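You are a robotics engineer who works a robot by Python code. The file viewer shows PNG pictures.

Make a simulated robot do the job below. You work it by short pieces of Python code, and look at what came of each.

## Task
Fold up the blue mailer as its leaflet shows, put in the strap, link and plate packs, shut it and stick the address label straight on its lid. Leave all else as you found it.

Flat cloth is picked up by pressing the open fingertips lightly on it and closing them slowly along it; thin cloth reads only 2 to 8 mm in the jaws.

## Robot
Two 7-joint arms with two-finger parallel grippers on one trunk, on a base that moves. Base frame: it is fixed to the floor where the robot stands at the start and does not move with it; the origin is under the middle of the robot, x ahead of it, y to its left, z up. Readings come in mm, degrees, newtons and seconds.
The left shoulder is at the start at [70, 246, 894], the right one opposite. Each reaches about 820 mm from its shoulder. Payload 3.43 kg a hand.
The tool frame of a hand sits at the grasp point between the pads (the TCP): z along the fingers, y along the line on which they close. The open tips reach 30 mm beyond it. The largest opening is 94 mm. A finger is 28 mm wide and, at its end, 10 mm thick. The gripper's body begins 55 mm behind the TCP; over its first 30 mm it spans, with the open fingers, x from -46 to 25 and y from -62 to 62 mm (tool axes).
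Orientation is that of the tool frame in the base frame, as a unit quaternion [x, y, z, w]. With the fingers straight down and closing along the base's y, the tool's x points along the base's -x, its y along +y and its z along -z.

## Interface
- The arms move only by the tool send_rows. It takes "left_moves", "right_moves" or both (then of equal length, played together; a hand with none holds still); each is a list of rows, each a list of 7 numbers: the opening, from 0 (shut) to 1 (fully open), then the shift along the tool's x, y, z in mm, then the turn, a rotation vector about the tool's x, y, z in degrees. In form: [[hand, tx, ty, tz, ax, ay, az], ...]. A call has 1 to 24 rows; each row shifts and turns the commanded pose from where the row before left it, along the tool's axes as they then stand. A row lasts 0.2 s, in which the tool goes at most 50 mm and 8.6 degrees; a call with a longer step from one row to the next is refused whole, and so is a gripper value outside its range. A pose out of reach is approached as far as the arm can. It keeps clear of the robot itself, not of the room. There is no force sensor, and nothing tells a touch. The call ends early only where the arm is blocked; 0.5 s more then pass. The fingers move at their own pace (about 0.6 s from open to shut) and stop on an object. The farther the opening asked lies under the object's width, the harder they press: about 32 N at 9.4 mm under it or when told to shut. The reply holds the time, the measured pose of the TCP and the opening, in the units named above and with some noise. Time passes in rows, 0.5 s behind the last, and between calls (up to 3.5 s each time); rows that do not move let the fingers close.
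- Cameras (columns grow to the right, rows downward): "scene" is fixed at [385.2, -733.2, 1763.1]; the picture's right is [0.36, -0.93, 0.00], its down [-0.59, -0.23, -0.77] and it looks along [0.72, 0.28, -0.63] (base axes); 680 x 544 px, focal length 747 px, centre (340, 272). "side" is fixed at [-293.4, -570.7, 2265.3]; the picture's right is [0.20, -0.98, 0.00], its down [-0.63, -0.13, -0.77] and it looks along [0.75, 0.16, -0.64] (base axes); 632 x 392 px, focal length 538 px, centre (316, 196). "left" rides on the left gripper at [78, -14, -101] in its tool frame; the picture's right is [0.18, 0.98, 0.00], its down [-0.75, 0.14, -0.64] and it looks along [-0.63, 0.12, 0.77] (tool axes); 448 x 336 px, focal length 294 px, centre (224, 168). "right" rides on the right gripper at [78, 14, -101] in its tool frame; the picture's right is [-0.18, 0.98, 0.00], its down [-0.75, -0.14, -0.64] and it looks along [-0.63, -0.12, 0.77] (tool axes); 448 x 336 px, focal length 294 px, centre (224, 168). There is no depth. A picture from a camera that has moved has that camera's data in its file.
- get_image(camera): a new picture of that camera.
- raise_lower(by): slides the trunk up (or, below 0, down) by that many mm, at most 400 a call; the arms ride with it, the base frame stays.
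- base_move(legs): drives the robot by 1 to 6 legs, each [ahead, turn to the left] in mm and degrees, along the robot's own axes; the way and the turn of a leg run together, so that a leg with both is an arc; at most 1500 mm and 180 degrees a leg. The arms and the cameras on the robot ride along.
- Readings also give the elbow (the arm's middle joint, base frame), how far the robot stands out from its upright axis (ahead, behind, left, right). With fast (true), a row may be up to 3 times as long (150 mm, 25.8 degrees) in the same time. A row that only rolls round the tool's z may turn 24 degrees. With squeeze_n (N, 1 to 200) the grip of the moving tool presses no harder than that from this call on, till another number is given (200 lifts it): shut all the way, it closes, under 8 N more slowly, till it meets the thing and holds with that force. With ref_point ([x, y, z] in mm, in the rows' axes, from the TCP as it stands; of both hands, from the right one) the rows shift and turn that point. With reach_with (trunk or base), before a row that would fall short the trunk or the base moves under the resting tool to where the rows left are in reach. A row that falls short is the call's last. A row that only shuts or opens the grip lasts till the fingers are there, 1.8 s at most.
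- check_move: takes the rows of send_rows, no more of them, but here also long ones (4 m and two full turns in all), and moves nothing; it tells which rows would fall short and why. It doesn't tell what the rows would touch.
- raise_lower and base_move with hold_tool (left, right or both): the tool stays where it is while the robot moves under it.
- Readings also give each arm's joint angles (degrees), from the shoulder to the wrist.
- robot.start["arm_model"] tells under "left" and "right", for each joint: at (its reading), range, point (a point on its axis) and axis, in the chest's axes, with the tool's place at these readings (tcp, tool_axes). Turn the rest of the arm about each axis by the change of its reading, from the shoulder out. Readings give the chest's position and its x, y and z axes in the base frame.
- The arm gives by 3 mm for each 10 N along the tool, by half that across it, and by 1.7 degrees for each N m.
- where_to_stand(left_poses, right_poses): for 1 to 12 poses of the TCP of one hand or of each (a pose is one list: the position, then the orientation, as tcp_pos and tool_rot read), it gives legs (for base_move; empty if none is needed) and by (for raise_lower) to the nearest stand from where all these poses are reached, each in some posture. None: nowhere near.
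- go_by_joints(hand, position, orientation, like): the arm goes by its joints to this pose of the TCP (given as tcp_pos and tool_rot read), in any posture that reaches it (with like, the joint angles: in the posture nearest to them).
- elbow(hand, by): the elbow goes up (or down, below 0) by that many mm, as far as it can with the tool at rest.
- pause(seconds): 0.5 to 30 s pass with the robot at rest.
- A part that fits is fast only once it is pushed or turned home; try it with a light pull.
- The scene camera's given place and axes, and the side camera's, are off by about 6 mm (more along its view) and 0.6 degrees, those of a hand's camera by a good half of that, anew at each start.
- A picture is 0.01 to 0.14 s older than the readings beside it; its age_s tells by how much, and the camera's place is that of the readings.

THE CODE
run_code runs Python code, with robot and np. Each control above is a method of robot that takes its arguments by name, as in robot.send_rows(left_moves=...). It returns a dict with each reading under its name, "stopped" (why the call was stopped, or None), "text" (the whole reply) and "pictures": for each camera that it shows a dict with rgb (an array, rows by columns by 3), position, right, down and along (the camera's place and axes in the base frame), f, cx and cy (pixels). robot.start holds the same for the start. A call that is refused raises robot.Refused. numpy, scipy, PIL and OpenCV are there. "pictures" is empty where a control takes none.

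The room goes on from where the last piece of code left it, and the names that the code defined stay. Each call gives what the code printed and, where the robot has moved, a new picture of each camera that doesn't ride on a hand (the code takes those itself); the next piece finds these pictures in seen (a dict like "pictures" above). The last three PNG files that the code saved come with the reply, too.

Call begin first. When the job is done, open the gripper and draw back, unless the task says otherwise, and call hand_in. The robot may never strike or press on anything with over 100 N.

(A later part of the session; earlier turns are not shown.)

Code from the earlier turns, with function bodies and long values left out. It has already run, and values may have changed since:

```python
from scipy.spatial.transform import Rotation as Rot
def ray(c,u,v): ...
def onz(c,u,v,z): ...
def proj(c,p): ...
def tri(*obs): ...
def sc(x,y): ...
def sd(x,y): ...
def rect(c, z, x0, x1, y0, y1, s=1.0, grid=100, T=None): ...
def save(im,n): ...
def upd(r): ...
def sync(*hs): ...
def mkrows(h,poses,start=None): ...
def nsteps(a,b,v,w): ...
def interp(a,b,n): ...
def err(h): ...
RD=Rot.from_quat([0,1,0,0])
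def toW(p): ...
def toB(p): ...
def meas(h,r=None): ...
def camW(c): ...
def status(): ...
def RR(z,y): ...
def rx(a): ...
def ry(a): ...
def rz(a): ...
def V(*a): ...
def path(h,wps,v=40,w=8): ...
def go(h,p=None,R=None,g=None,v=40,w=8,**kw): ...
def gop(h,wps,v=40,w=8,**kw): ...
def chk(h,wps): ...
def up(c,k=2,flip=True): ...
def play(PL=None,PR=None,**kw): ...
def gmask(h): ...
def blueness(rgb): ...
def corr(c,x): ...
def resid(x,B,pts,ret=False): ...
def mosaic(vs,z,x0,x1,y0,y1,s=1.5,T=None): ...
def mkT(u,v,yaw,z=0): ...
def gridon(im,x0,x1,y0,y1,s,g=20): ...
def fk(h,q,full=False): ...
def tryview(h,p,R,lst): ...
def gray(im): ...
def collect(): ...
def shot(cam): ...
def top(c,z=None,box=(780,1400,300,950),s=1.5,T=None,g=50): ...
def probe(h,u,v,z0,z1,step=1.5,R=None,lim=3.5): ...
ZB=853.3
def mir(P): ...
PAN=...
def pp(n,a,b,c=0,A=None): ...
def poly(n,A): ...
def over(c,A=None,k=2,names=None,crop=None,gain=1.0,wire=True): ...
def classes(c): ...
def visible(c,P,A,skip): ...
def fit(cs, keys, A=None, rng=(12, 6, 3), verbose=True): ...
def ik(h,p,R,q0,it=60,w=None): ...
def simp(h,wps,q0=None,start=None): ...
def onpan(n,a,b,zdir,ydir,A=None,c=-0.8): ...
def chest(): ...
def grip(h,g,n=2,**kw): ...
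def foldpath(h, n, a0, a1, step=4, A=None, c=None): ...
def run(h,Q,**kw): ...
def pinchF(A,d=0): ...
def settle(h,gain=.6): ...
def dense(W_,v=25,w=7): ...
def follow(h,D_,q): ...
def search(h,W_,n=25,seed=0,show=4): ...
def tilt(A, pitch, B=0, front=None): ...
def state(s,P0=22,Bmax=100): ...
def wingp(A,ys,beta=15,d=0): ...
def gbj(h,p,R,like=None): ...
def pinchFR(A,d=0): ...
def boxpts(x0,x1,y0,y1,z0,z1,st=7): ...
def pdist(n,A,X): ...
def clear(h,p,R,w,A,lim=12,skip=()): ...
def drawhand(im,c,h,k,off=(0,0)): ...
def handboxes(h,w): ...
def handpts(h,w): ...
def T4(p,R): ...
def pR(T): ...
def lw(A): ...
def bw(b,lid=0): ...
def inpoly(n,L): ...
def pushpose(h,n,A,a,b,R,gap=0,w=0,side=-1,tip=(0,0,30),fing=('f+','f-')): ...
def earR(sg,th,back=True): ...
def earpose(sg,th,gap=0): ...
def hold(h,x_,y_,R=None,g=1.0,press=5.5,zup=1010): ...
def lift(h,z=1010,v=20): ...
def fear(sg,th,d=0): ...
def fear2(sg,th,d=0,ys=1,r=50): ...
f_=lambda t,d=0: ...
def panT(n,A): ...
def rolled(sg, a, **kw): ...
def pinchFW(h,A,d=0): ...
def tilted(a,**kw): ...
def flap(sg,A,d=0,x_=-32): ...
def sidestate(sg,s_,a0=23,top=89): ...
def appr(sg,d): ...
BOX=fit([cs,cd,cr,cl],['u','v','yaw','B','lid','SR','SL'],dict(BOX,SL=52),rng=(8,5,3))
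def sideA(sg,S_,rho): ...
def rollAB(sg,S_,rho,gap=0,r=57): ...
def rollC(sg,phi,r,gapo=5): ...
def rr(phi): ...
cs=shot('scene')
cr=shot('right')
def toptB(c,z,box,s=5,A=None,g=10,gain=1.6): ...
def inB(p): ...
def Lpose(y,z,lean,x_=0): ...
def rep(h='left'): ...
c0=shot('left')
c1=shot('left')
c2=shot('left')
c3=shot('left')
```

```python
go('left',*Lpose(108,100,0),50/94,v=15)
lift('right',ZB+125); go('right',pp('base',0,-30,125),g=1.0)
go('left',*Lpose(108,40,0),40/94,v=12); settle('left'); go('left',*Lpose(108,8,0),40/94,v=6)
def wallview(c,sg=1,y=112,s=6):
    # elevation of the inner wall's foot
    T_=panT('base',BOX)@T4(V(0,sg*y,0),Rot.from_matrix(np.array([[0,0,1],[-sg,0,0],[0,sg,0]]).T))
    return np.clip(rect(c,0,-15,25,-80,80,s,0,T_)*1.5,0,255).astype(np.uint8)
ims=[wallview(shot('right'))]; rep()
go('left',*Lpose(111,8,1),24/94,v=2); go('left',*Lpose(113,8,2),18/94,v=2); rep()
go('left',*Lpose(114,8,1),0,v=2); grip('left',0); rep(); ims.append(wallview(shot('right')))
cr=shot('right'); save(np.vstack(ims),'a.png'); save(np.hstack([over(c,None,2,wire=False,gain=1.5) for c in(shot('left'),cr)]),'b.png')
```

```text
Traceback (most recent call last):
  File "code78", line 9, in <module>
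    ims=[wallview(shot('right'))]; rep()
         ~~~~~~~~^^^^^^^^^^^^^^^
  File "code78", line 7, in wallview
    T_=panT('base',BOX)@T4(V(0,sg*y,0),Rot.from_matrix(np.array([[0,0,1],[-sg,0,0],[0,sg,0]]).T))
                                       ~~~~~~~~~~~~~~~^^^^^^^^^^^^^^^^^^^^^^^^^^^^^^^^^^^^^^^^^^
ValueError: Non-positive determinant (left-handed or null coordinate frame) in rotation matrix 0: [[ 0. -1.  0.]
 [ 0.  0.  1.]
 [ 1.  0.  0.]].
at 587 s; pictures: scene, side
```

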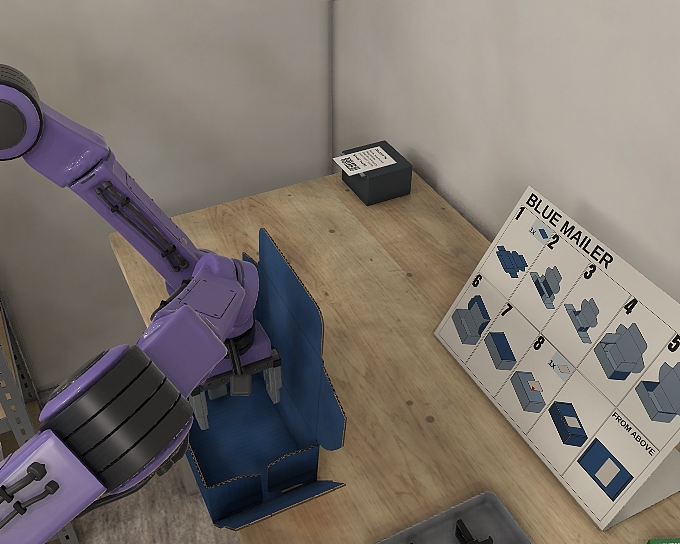

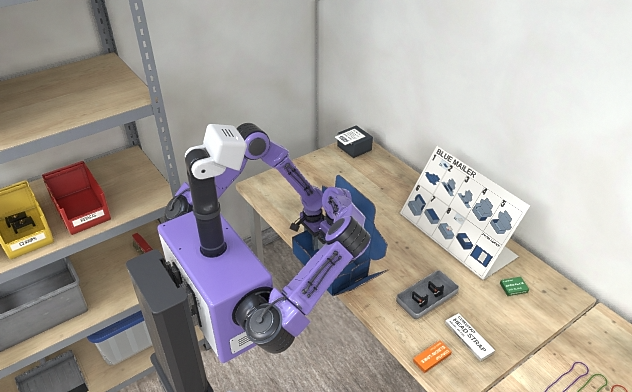

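```python
def wallview(c,sg=1,y=112,s=7):
    M=np.eye(4); M[:3,:3]=np.array([[0,0,1],[-sg,0,0],[0,sg,0]]).T; M[:3,3]=[0,sg*y,0]
    return np.clip(rect(c,0,-22,18,-80,80,s,0,panT('base',BOX)@M)*1.5,0,255).astype(np.uint8)
ims=[wallview(shot('right'))]; rep()
go('left',*Lpose(111,8,1),24/94,v=2); go('left',*Lpose(113,8,2),18/94,v=2); rep()
go('left',*Lpose(114,8,1),0,v=2); grip('left',0); rep(); ims.append(wallview(shot('right')))
cr=shot('right'); save(np.vstack(ims),'a.png'); save(np.hstack([over(c,None,2,wire=False,gain=1.5) for c in(shot('left'),cr)]),'b.png')
```

```text
w 40.2 tips [-1.6 86.9  8.5] [ -1.5 127.1   8.5] err [-1.4 -1.   0.5] [ 0.   0.3 -0.1]
w 18.3 tips [ -0.8 102.5   8.4] [ -0.7 120.8   7.8] err [-0.8 -1.4  0.1] [ 0.1 -0.1 -0. ]
w 12.7 tips [ -1.4 107.5   8. ] [ -1.3 120.2   7.8] err [-1.4 -0.1 -0.1] [-0.1 -0.1 -0.2]
at 589 s; pictures: scene, side, a.png, b.png
```

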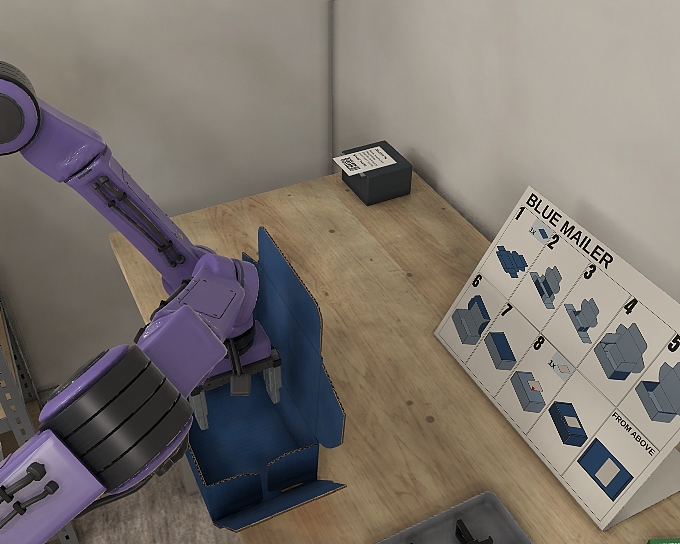

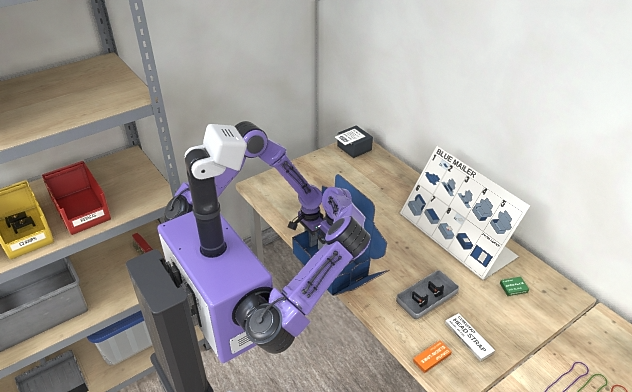

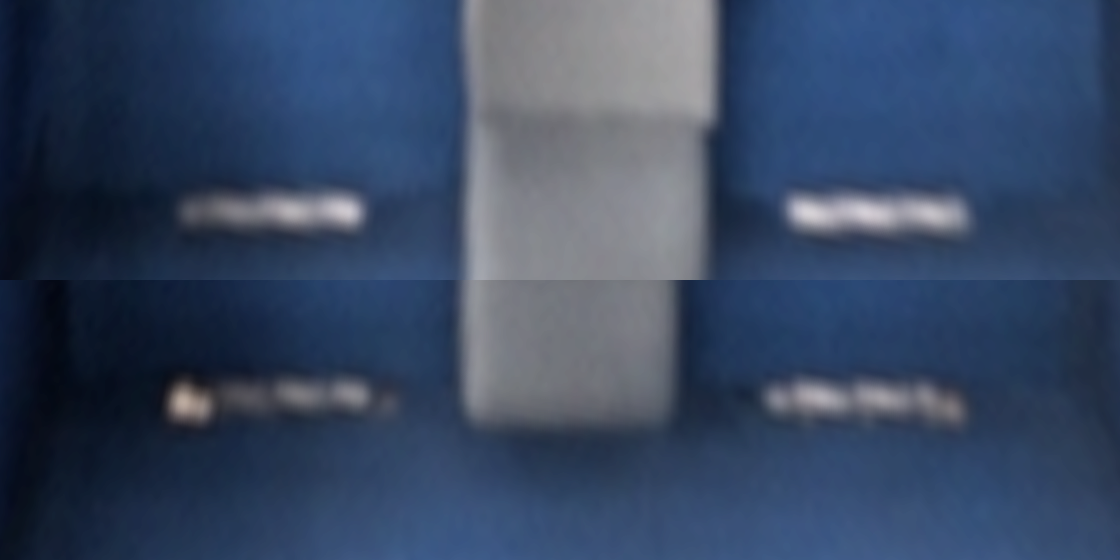

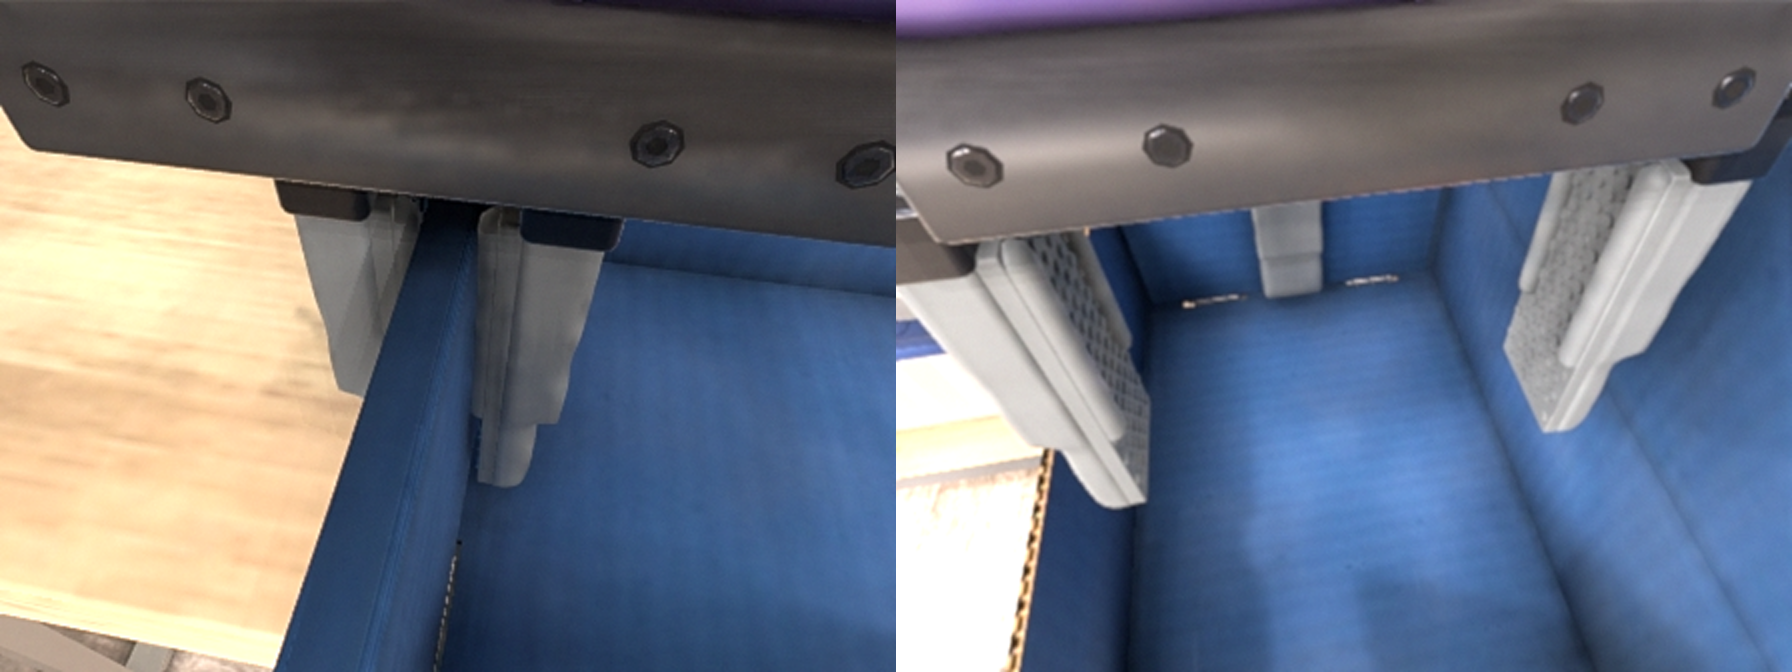

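```python
ims=ims[1:]
for z in(5,2.5,0):
    go('left',*Lpose(114,z,0.5),0,v=1.5); rep(); ims.append(wallview(shot('right')))
save(np.vstack(ims),'a.png'); cl=shot('left'); save(np.hstack([over(c,None,2,wire=False,gain=1.5) for c in(cl,shot('right'))]),'b.png')
```

```text
w 12.7 tips [ -2.1 107.6   9.8] [ -2.  120.3   9.8] err [-2.1 -0.1  4.8] [ 0.2 -0.1 -0.1]
w 12.7 tips [ -2.  107.6   9.8] [ -1.9 120.3   9.8] err [-2.  -0.2  7.3] [ 0.3 -0.2 -0.1]
w 12.8 tips [ -0.5 107.3   7.1] [ -0.5 120.1   7.1] err [-0.6 -0.5  7.1] [ 0.3 -0.2  0. ]
at 592 s; pictures: scene, side, a.png, b.png
```

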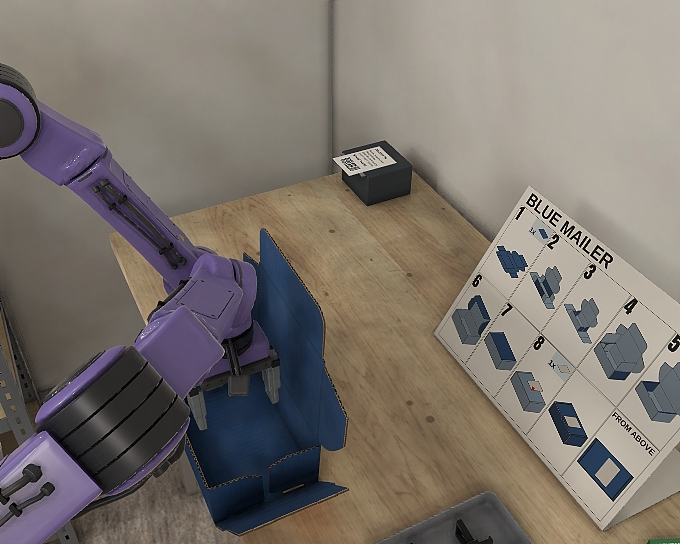

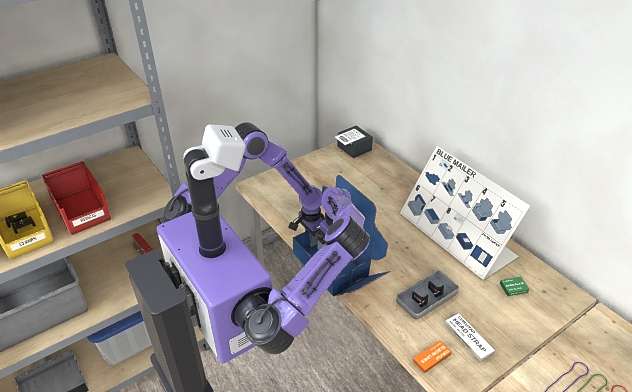

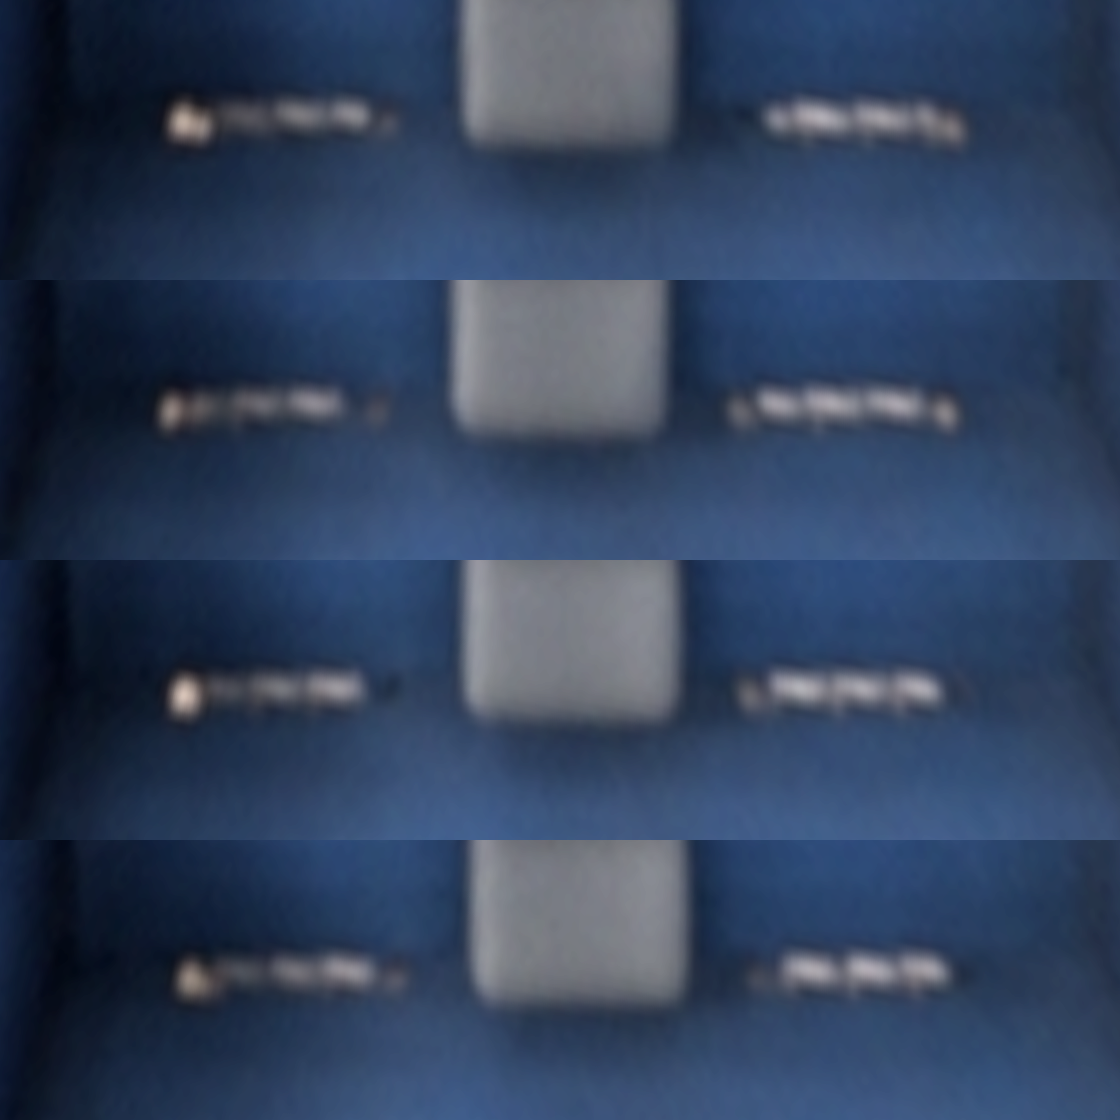

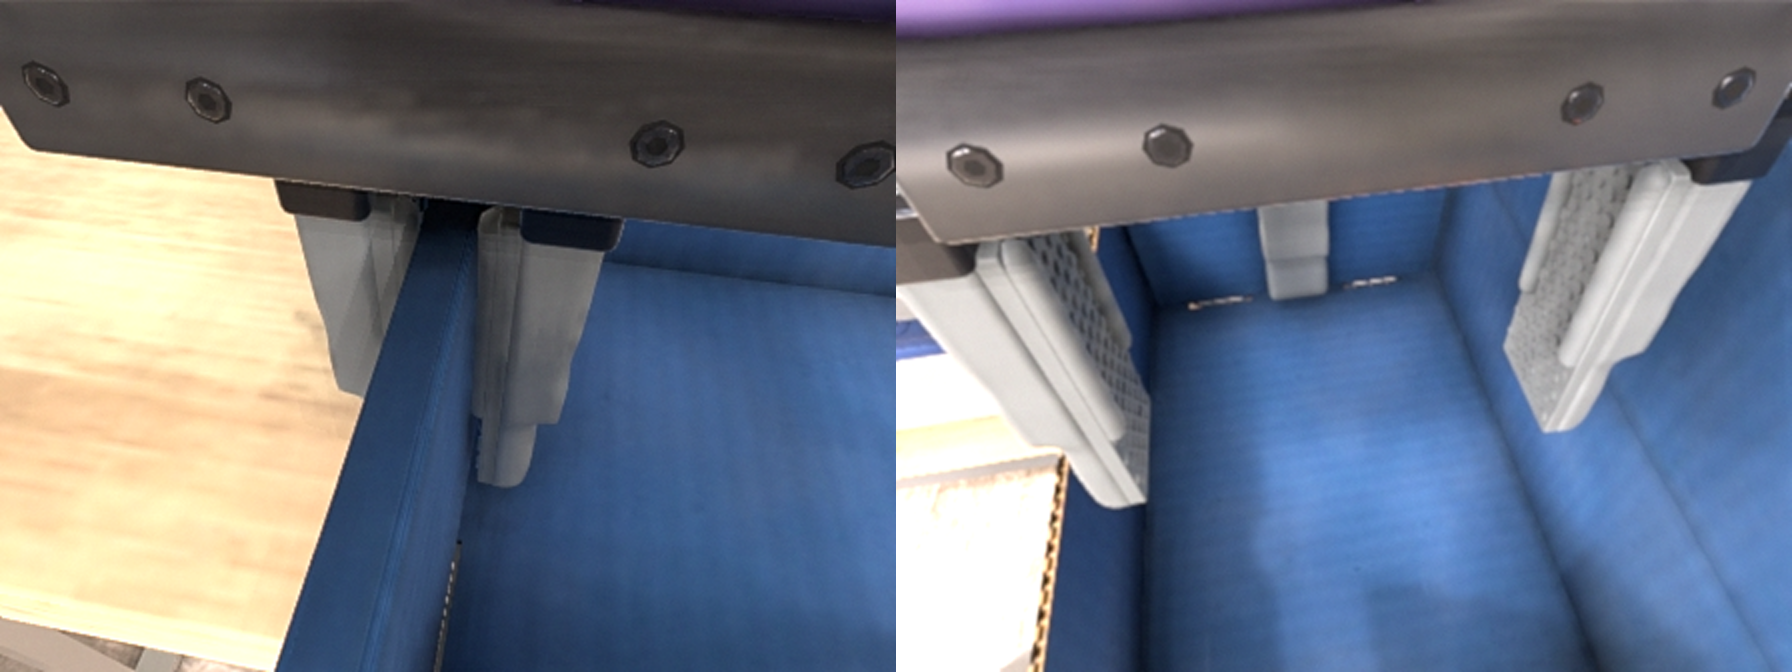

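```python
import inspect
print(status() if callable(status) else None)
print(BOX)
c=shot('right'); 
wallview(c)
```

```text
left [958.5 545.8 890.4] w 12.8 err [-0.6 -0.5  7.1] [ 0.3 -0.2  0. ] q [130, 3, 8, 102, -8, -34, 26] elb [ 775.   593.8 1356. ]
right [957.5 403.5 979.2] w 93.8 err [-2.4  1.5  0.9] [ 0.1 -0.4  0. ] q [117, -6, 52, 76, -30, -74, -7] elb [ 797.5  142.9 1306.6]
base [466.2 334.6] -0.2 chest [ 461.6  335.4 1191.6] t 591.6
None
{'u': 959.7, 'v': 432, 'yaw': 0.3, 'dz': 0, 'pitch': 0, 'roll': 0, 'F': 89.5, 'B': 85, 'lid': 0.6596750847852685, 'wL': -1.7571802379566974, 'BeL': 90, 'FeL': 90, 'BeR': 94, 'FeR': 90, 'wR': 1.6321683401816511, 'tuck': 2.5814221065020355, 'SR': 52.838241227786185, 'IR': 0, 'SL': 52.19800623431485}
at 592 s; pictures: none, as the robot has not moved
```

```python
BOX.update(SL=90,PL=90,IL=90)
c=shot('right')
save('a',over(c,k=3,wire=False,gain=1.4))
save('b',wallview(c))
save('c',over(shot('side'),BOX,5,crop=(240,150,410,320),wire=False))
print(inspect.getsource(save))
for k,v in PAN.items(): print(k,v)
```

```text
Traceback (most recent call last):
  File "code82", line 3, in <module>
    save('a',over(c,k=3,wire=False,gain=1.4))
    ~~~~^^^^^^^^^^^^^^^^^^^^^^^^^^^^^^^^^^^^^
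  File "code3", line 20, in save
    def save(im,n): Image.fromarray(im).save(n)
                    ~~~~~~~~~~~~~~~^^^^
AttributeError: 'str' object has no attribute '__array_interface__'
at 592 s; pictures: none, as the robot has not moved
```

```python
save(over(c,k=3,wire=False,gain=1.4),'a.png')
save(wallview(c),'b.png')
save(over(shot('side'),BOX,5,crop=(240,150,410,320),wire=False),'c.png')
for k,v in PAN.items(): print(k,v)
```

```text
base (None, None, [(-76.5, -120.5), (-76.5, 120.5), (76.5, 120.5), (76.5, -120.5)])
F ('base', ((-76.5, 0), (0, 1)), [(-76.5, -118), (-156.5, -118), (-156.5, -9), (-147, 0), (-156.5, 9), (-156.5, 118), (-76.5, 118)])
B ('base', ((76.5, 0), (0, -1)), [(76.5, -118), (155.5, -118), (155.5, 118), (76.5, 118)])
lid ('B', ((155.5, 0), (0, -1)), [(155.5, -109.5), (306.5, -109.5), (306.5, 109.5), (155.5, 109.5)])
tuck ('lid', ((306.5, 0), (0, -1)), [(306.5, -105.5), (360, -105.5), (374, -100), (379.5, -86), (379.5, 86), (374, 100), (360, 105.5), (306.5, 105.5)])
FeL ('F', ((0, 118), (1, 0)), [(-79, 118), (-80.5, 187), (-84, 191), (-138, 191), (-150, 167), (-154, 118)])
BeL ('B', ((0, 118), (1, 0)), [(79, 118), (80.5, 187), (84, 191), (138, 191), (150, 167), (154, 118)])
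wL ('lid', ((0, 109.5), (1, 0)), [(157, 109.5), (163, 128), (175, 145), (195, 164), (222, 181), (274, 181), (298, 109.5)])
SL ('base', ((0, 120.5), (1, 0)), [(-78, 120.5), (-78, 200.5), (78, 200.5), (78, 120.5)])
PL ('SL', ((0, 200.5), (1, 0)), [(-74, 200.5), (-74, 206), (74, 206), (74, 200.5)])
IL ('PL', ((0, 206), (1, 0)), [(-73, 206), (-70.5, 284), (-54, 284), (-53, 287), (-27, 287), (-26, 284), (26, 284), (27, 287), (53, 287), (54, 284), (70.5, 284), (73, 206)])
FeR ('F', ((0, -118), (-1, 0)), [(-79, -118), (-80.5, -187), (-84, -191), (-138, -191), (-150, -167), (-154, -118)])
BeR ('B', ((0, -118), (-1, 0)), [(79, -118), (80.5, -187), (84, -191), (138, -191), (150, -167), (154, -118)])
wR ('lid', ((0, -109.5), (-1, 0)), [(157, -109.5), (163, -128), (175, -145), (195, -164), (222, -181), (274, -181), (298, -109.5)])
SR ('base', ((0, -120.5), (-1, 0)), [(-78, -120.5), (-78, -200.5), (78, -200.5), (78, -120.5)])
PR ('SR', ((0, -200.5), (-1, 0)), [(-74, -200.5), (-74, -206), (74, -206), (74, -200.5)])
IR ('PR', ((0, -206), (-1, 0)), [(-73, -206), (-70.5, -284), (-54, -284), (-53, -287), (-27, -287), (-26, -284), (26, -284), (27, -287), (53, -287), (54, -284), (70.5, -284), (73, -206)])
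at 592 s; pictures: a.png, b.png, c.png
```

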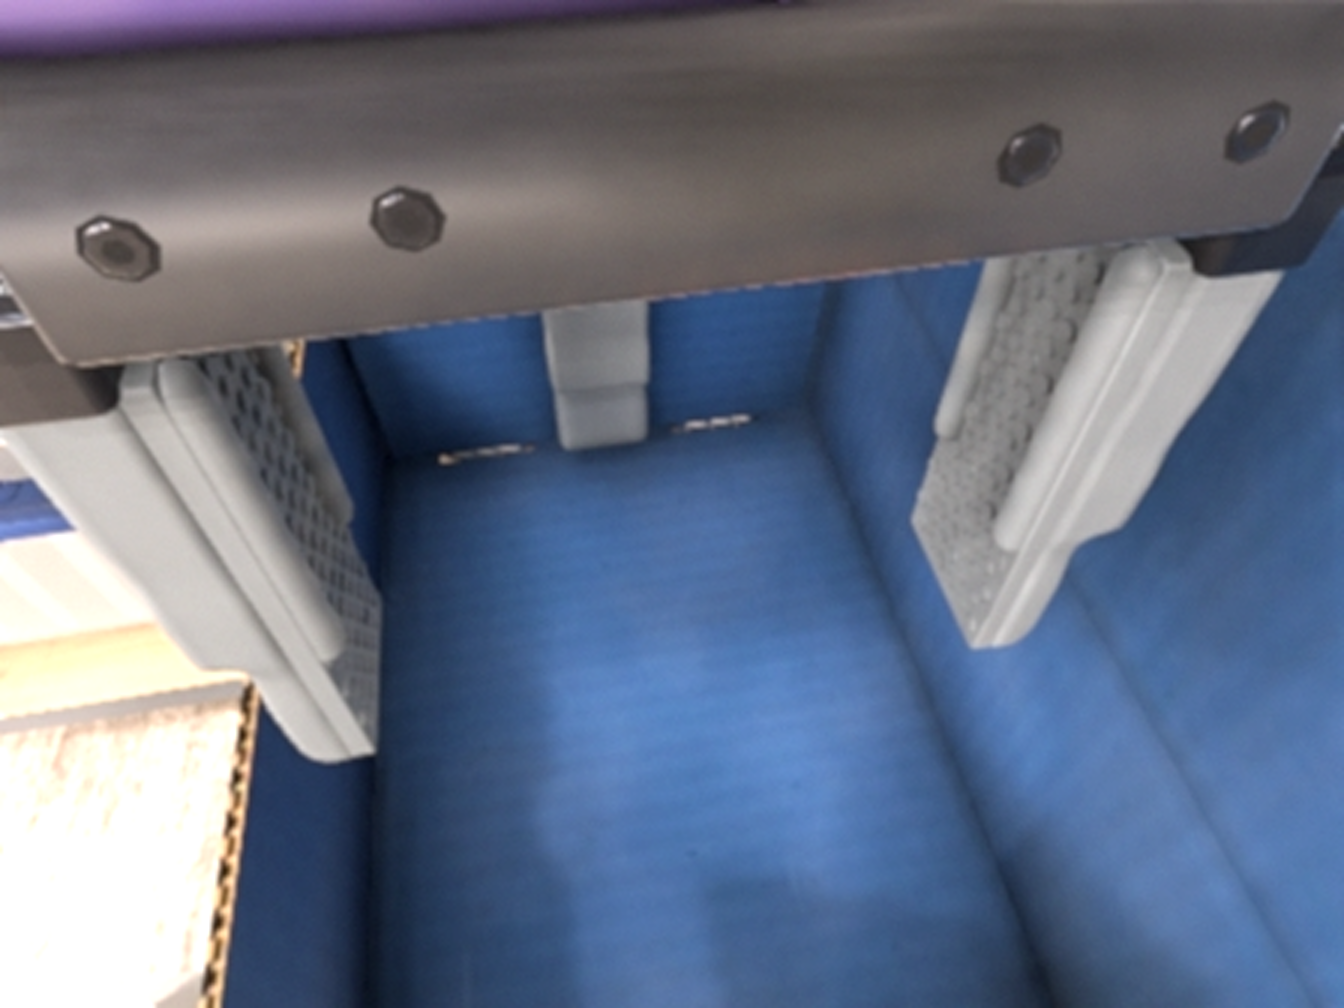

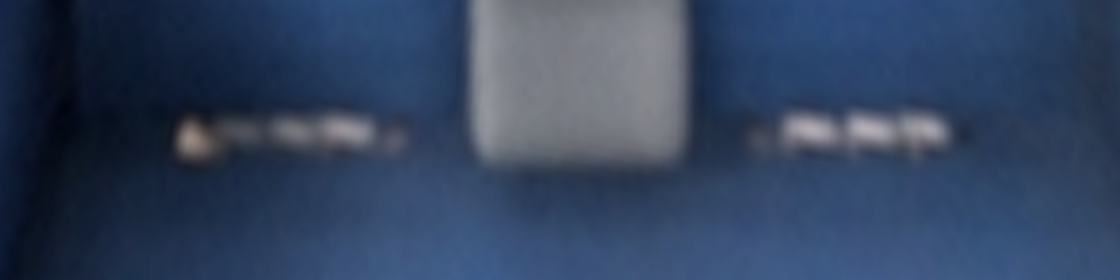

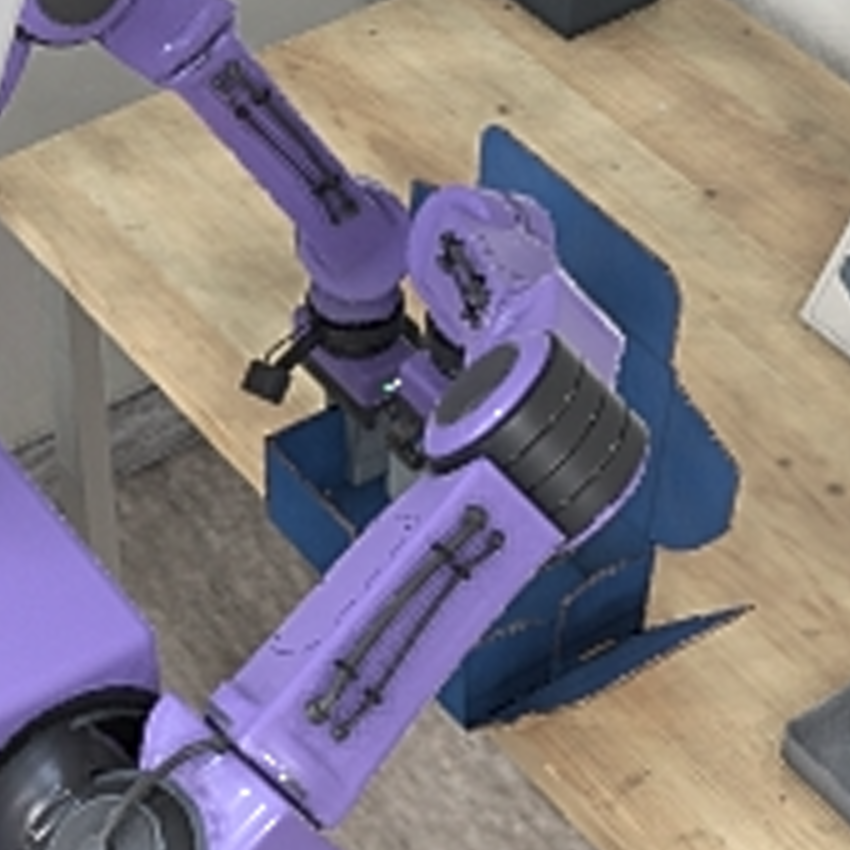

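```python
ims=[wallview(shot('right'))]
p,R=Lpose(114,5,0.5); go('left',p,R,0,v=3); print(err('left'),status())
ims.append(wallview(shot('right')))
for n in (15,8,4,2):
    w=grip('left',0,n=4,squeeze_n=n); print(n,w)
    ims.append(wallview(shot('right')))
save(np.vstack([i[60:220] for i in ims]),'a.png')
```

```text
left [958.6 545.7 890.4] w 12.7 err [-0.5 -0.5  2.1] [ 0.3 -0.2  0. ] q [130, 3, 8, 102, -8, -34, 26] elb [ 774.8  593.5 1355.8]
right [959.3 402.3 979.1] w 93.8 err [-0.6  0.3  0.8] [ 0.  -0.3  0. ] q [117, -6, 53, 76, -30, -74, -7] elb [ 797.5  142.9 1306.6]
base [466.3 334.5] -0.2 chest [ 463.5  335.4 1191. ] t 592.2
(array([-0.5, -0.5,  2.1]), array([ 0.3, -0.2,  0. ])) None
15 13.0
8 13.7
4 13.6
2 13.6
at 596 s; pictures: scene, side, a.png
```

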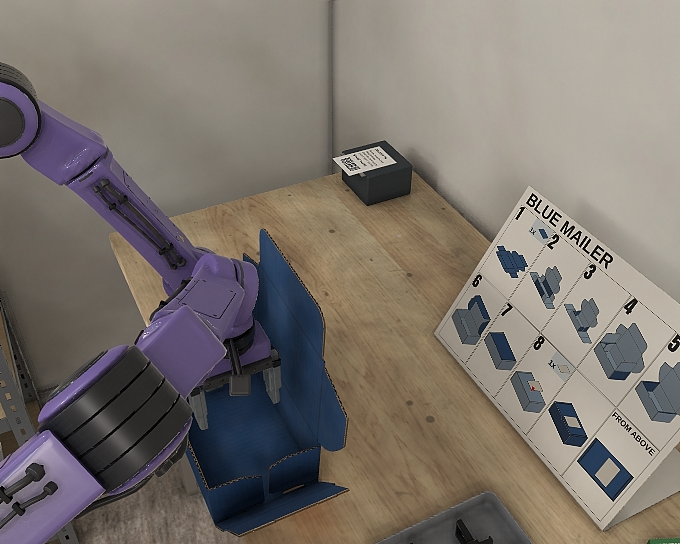

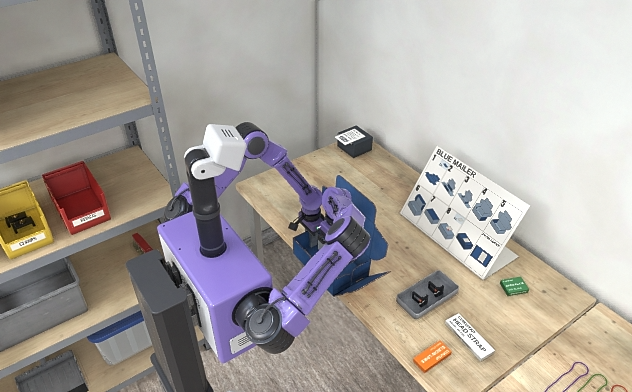

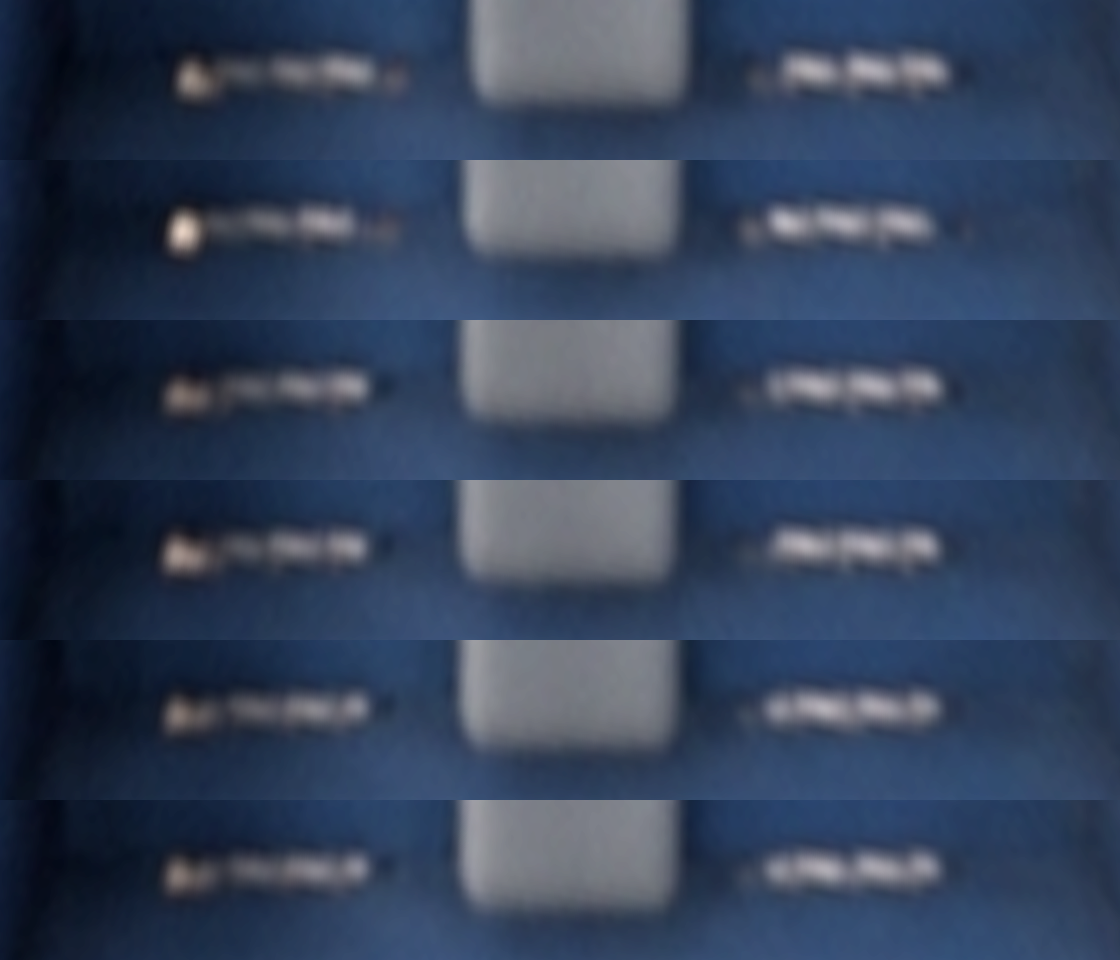

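```python
ims=[]
for w_ in (18,24,34):
    w=grip('left',w_/94,n=4,squeeze_n=200); print(w_,w,err('left')[0])
    ims.append(wallview(shot('right')))
save(np.vstack(ims),'a.png')
save(over(shot('right'),k=3,wire=False,gain=1.4),'b.png')
save(over(shot('left'),k=3,wire=False,gain=1.4),'c.png')
```

```text
18 17.8 [-0.6 -0.1  0.2]
24 23.8 [-0.6 -0.1  0.2]
34 33.9 [-0.5  0.   0. ]
at 599 s; pictures: scene, side, a.png, b.png, c.png
```

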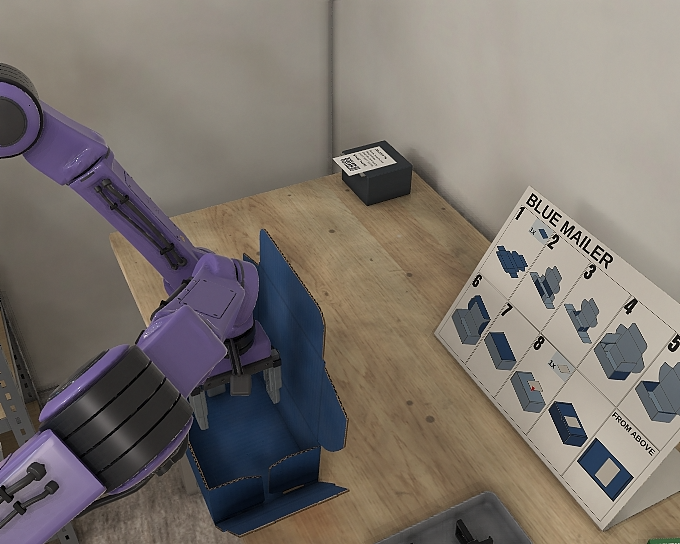

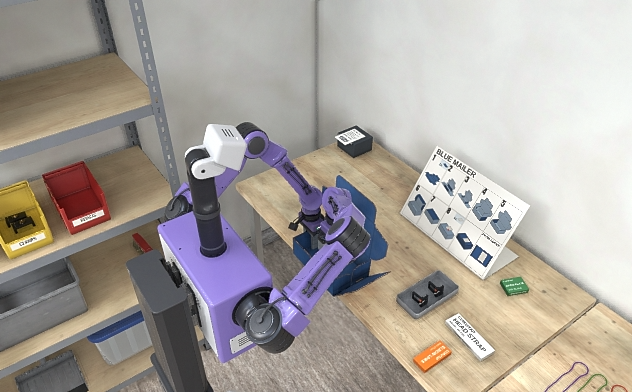

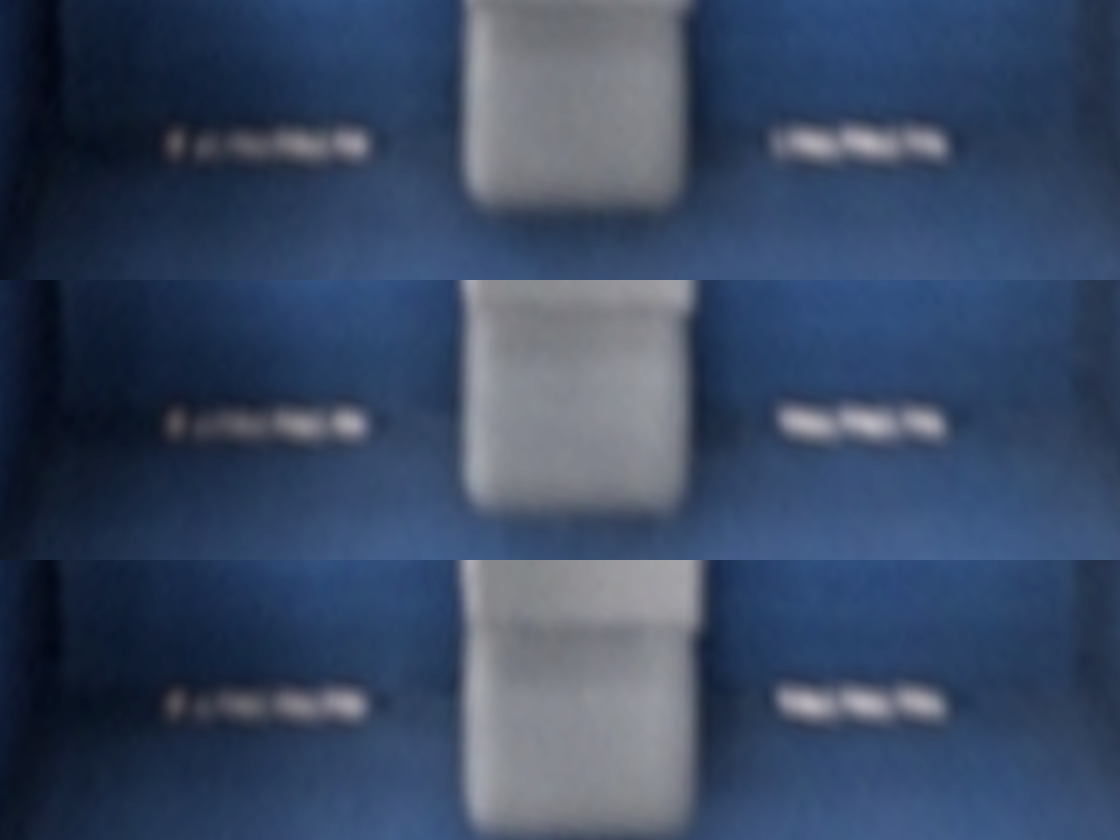

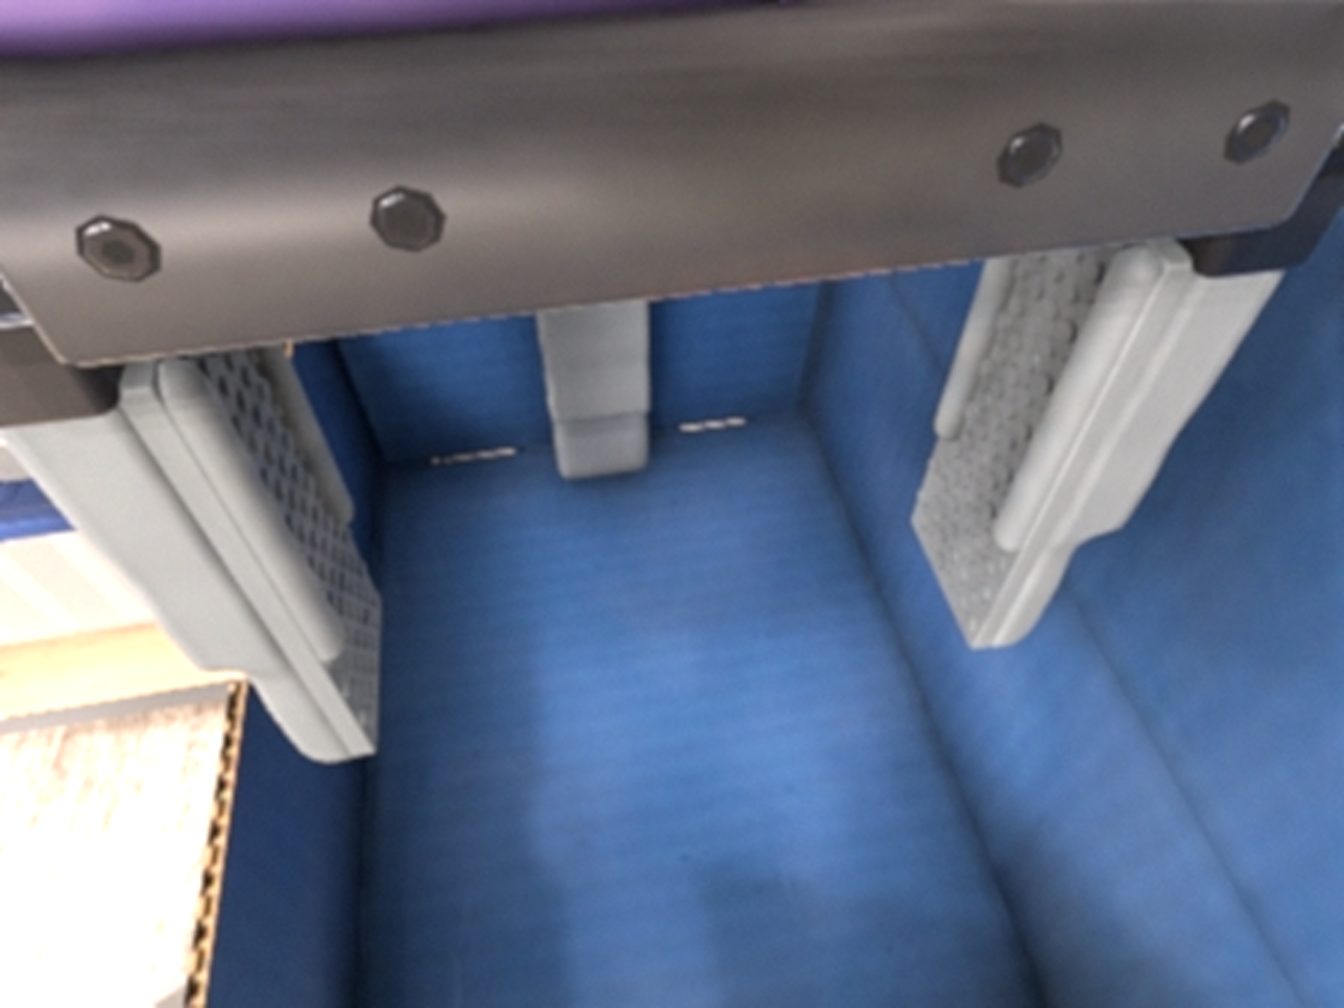

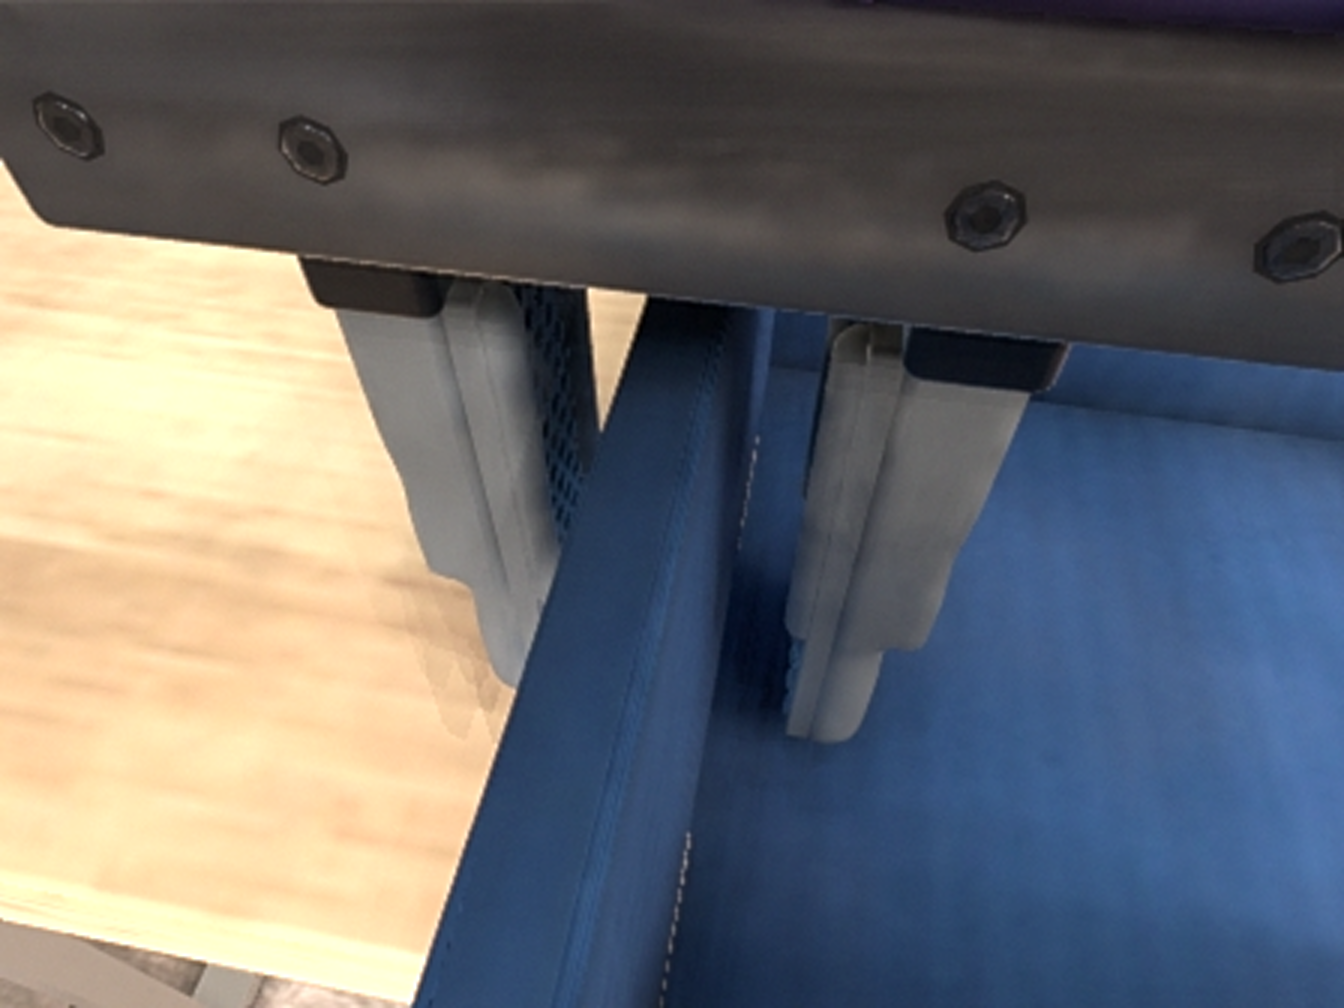

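```python
p,R=Lpose(114,110,0.5); go('left',p,R,v=25)
go('left',pp('base',-10,230,190),R,1.0)
ims=[wallview(shot('right'))]
R=rz(BOX['yaw'])*rx(25)*rz(90)*RD
print(R.apply([0,0,1]))
wp=[(pp('base',0,40,110),R,.8),(pp('base',0,70,42),R,.8)]
print(chk('right',wp)['text'])
for p_,R_,g_ in wp: print(clear('right',p_,R_,75,BOX,12))
save(ims[0],'a.png')
```

```text
[-0.   0.4 -0.9]
every row is in reach
{}
{'f+:table': 12, 'f+:base': 10, 'f-:table': 12, 'f-:base': 10}
at 602 s; pictures: scene, side, a.png
```

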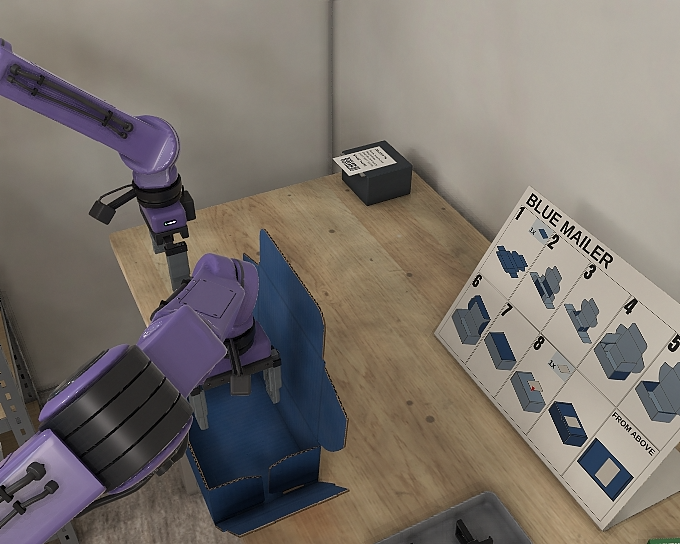

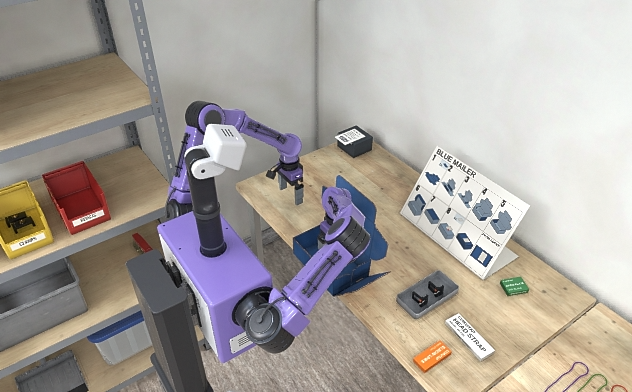

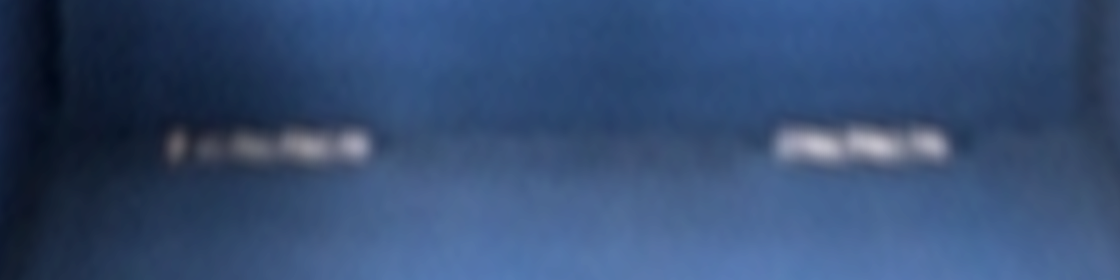

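```python
R=rz(BOX['yaw'])*rx(25)*rz(90)*RD
run('right',[(pp('base',0,40,110),R,0),(pp('base',0,68,42),R,0)],v=25)
settle('right')
cs=[shot('right') for i in range(4)]
c=dict(cs[0]); c['rgb']=np.mean([k['rgb'].astype(float) for k in cs],0)
save(over(c,k=3,wire=False,gain=1.6),'b.png'); save(wallview(c,s=8),'a.png')
```

```text
Traceback (most recent call last):
  File "code87", line 2, in <module>
    run('right',[(pp('base',0,40,110),R,0),(pp('base',0,68,42),R,0)],v=25)
    ~~~^^^^^^^^^^^^^^^^^^^^^^^^^^^^^^^^^^^^^^^^^^^^^^^^^^^^^^^^^^^^^^^^^^^
  File "code30", line 10, in run
    def run(h,Q,**kw): return play(**{'PL' if h=='left' else 'PR':Q},**kw)
                              ~~~~^^^^^^^^^^^^^^^^^^^^^^^^^^^^^^^^^^^^^^^^
  File "code12", line 9, in play
    r=upd(robot.send_rows(**a,**kw))
          ~~~~~~~~~~~~~~~^^^^^^^^^^
Refused: row 1 steps farther than a row can; nothing moved
at 602 s; pictures: scene, side
```

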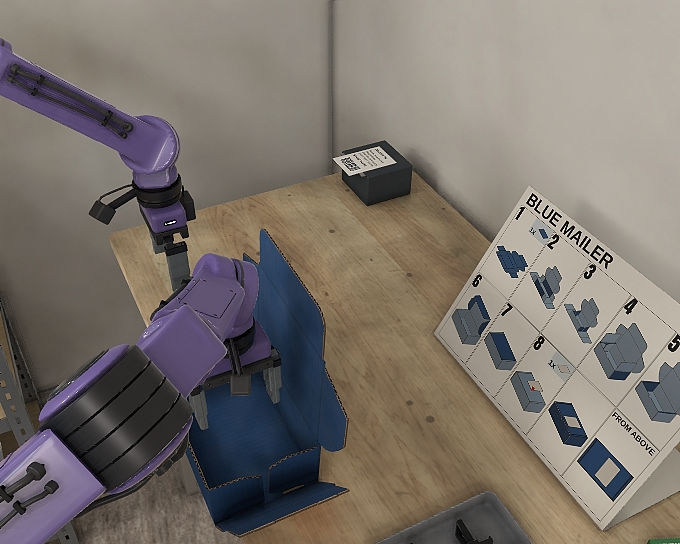

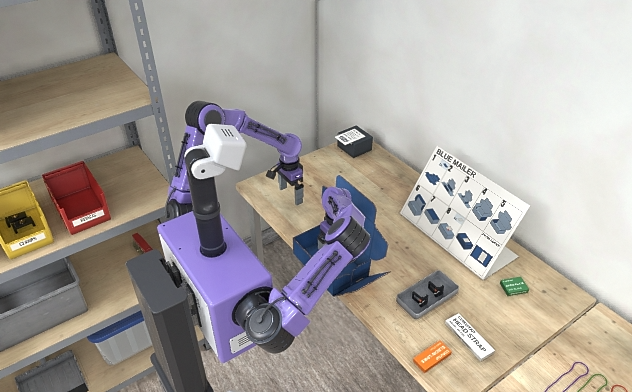

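```python
go('right',pp('base',0,40,110),R,0); go('right',pp('base',0,68,42),v=20)
settle('right')
def avg(cam,n=4):
    cs=[shot(cam) for i in range(n)]
    c=dict(cs[0]); c['rgb']=np.mean([k['rgb'].astype(float) for k in cs],0).round().astype(np.uint8); return c
c=avg('right')
save(over(c,k=3,wire=False,gain=1.6),'b.png'); save(wallview(c,s=8),'a.png')
```

```text
at 606 s; pictures: scene, side, b.png, a.png
```

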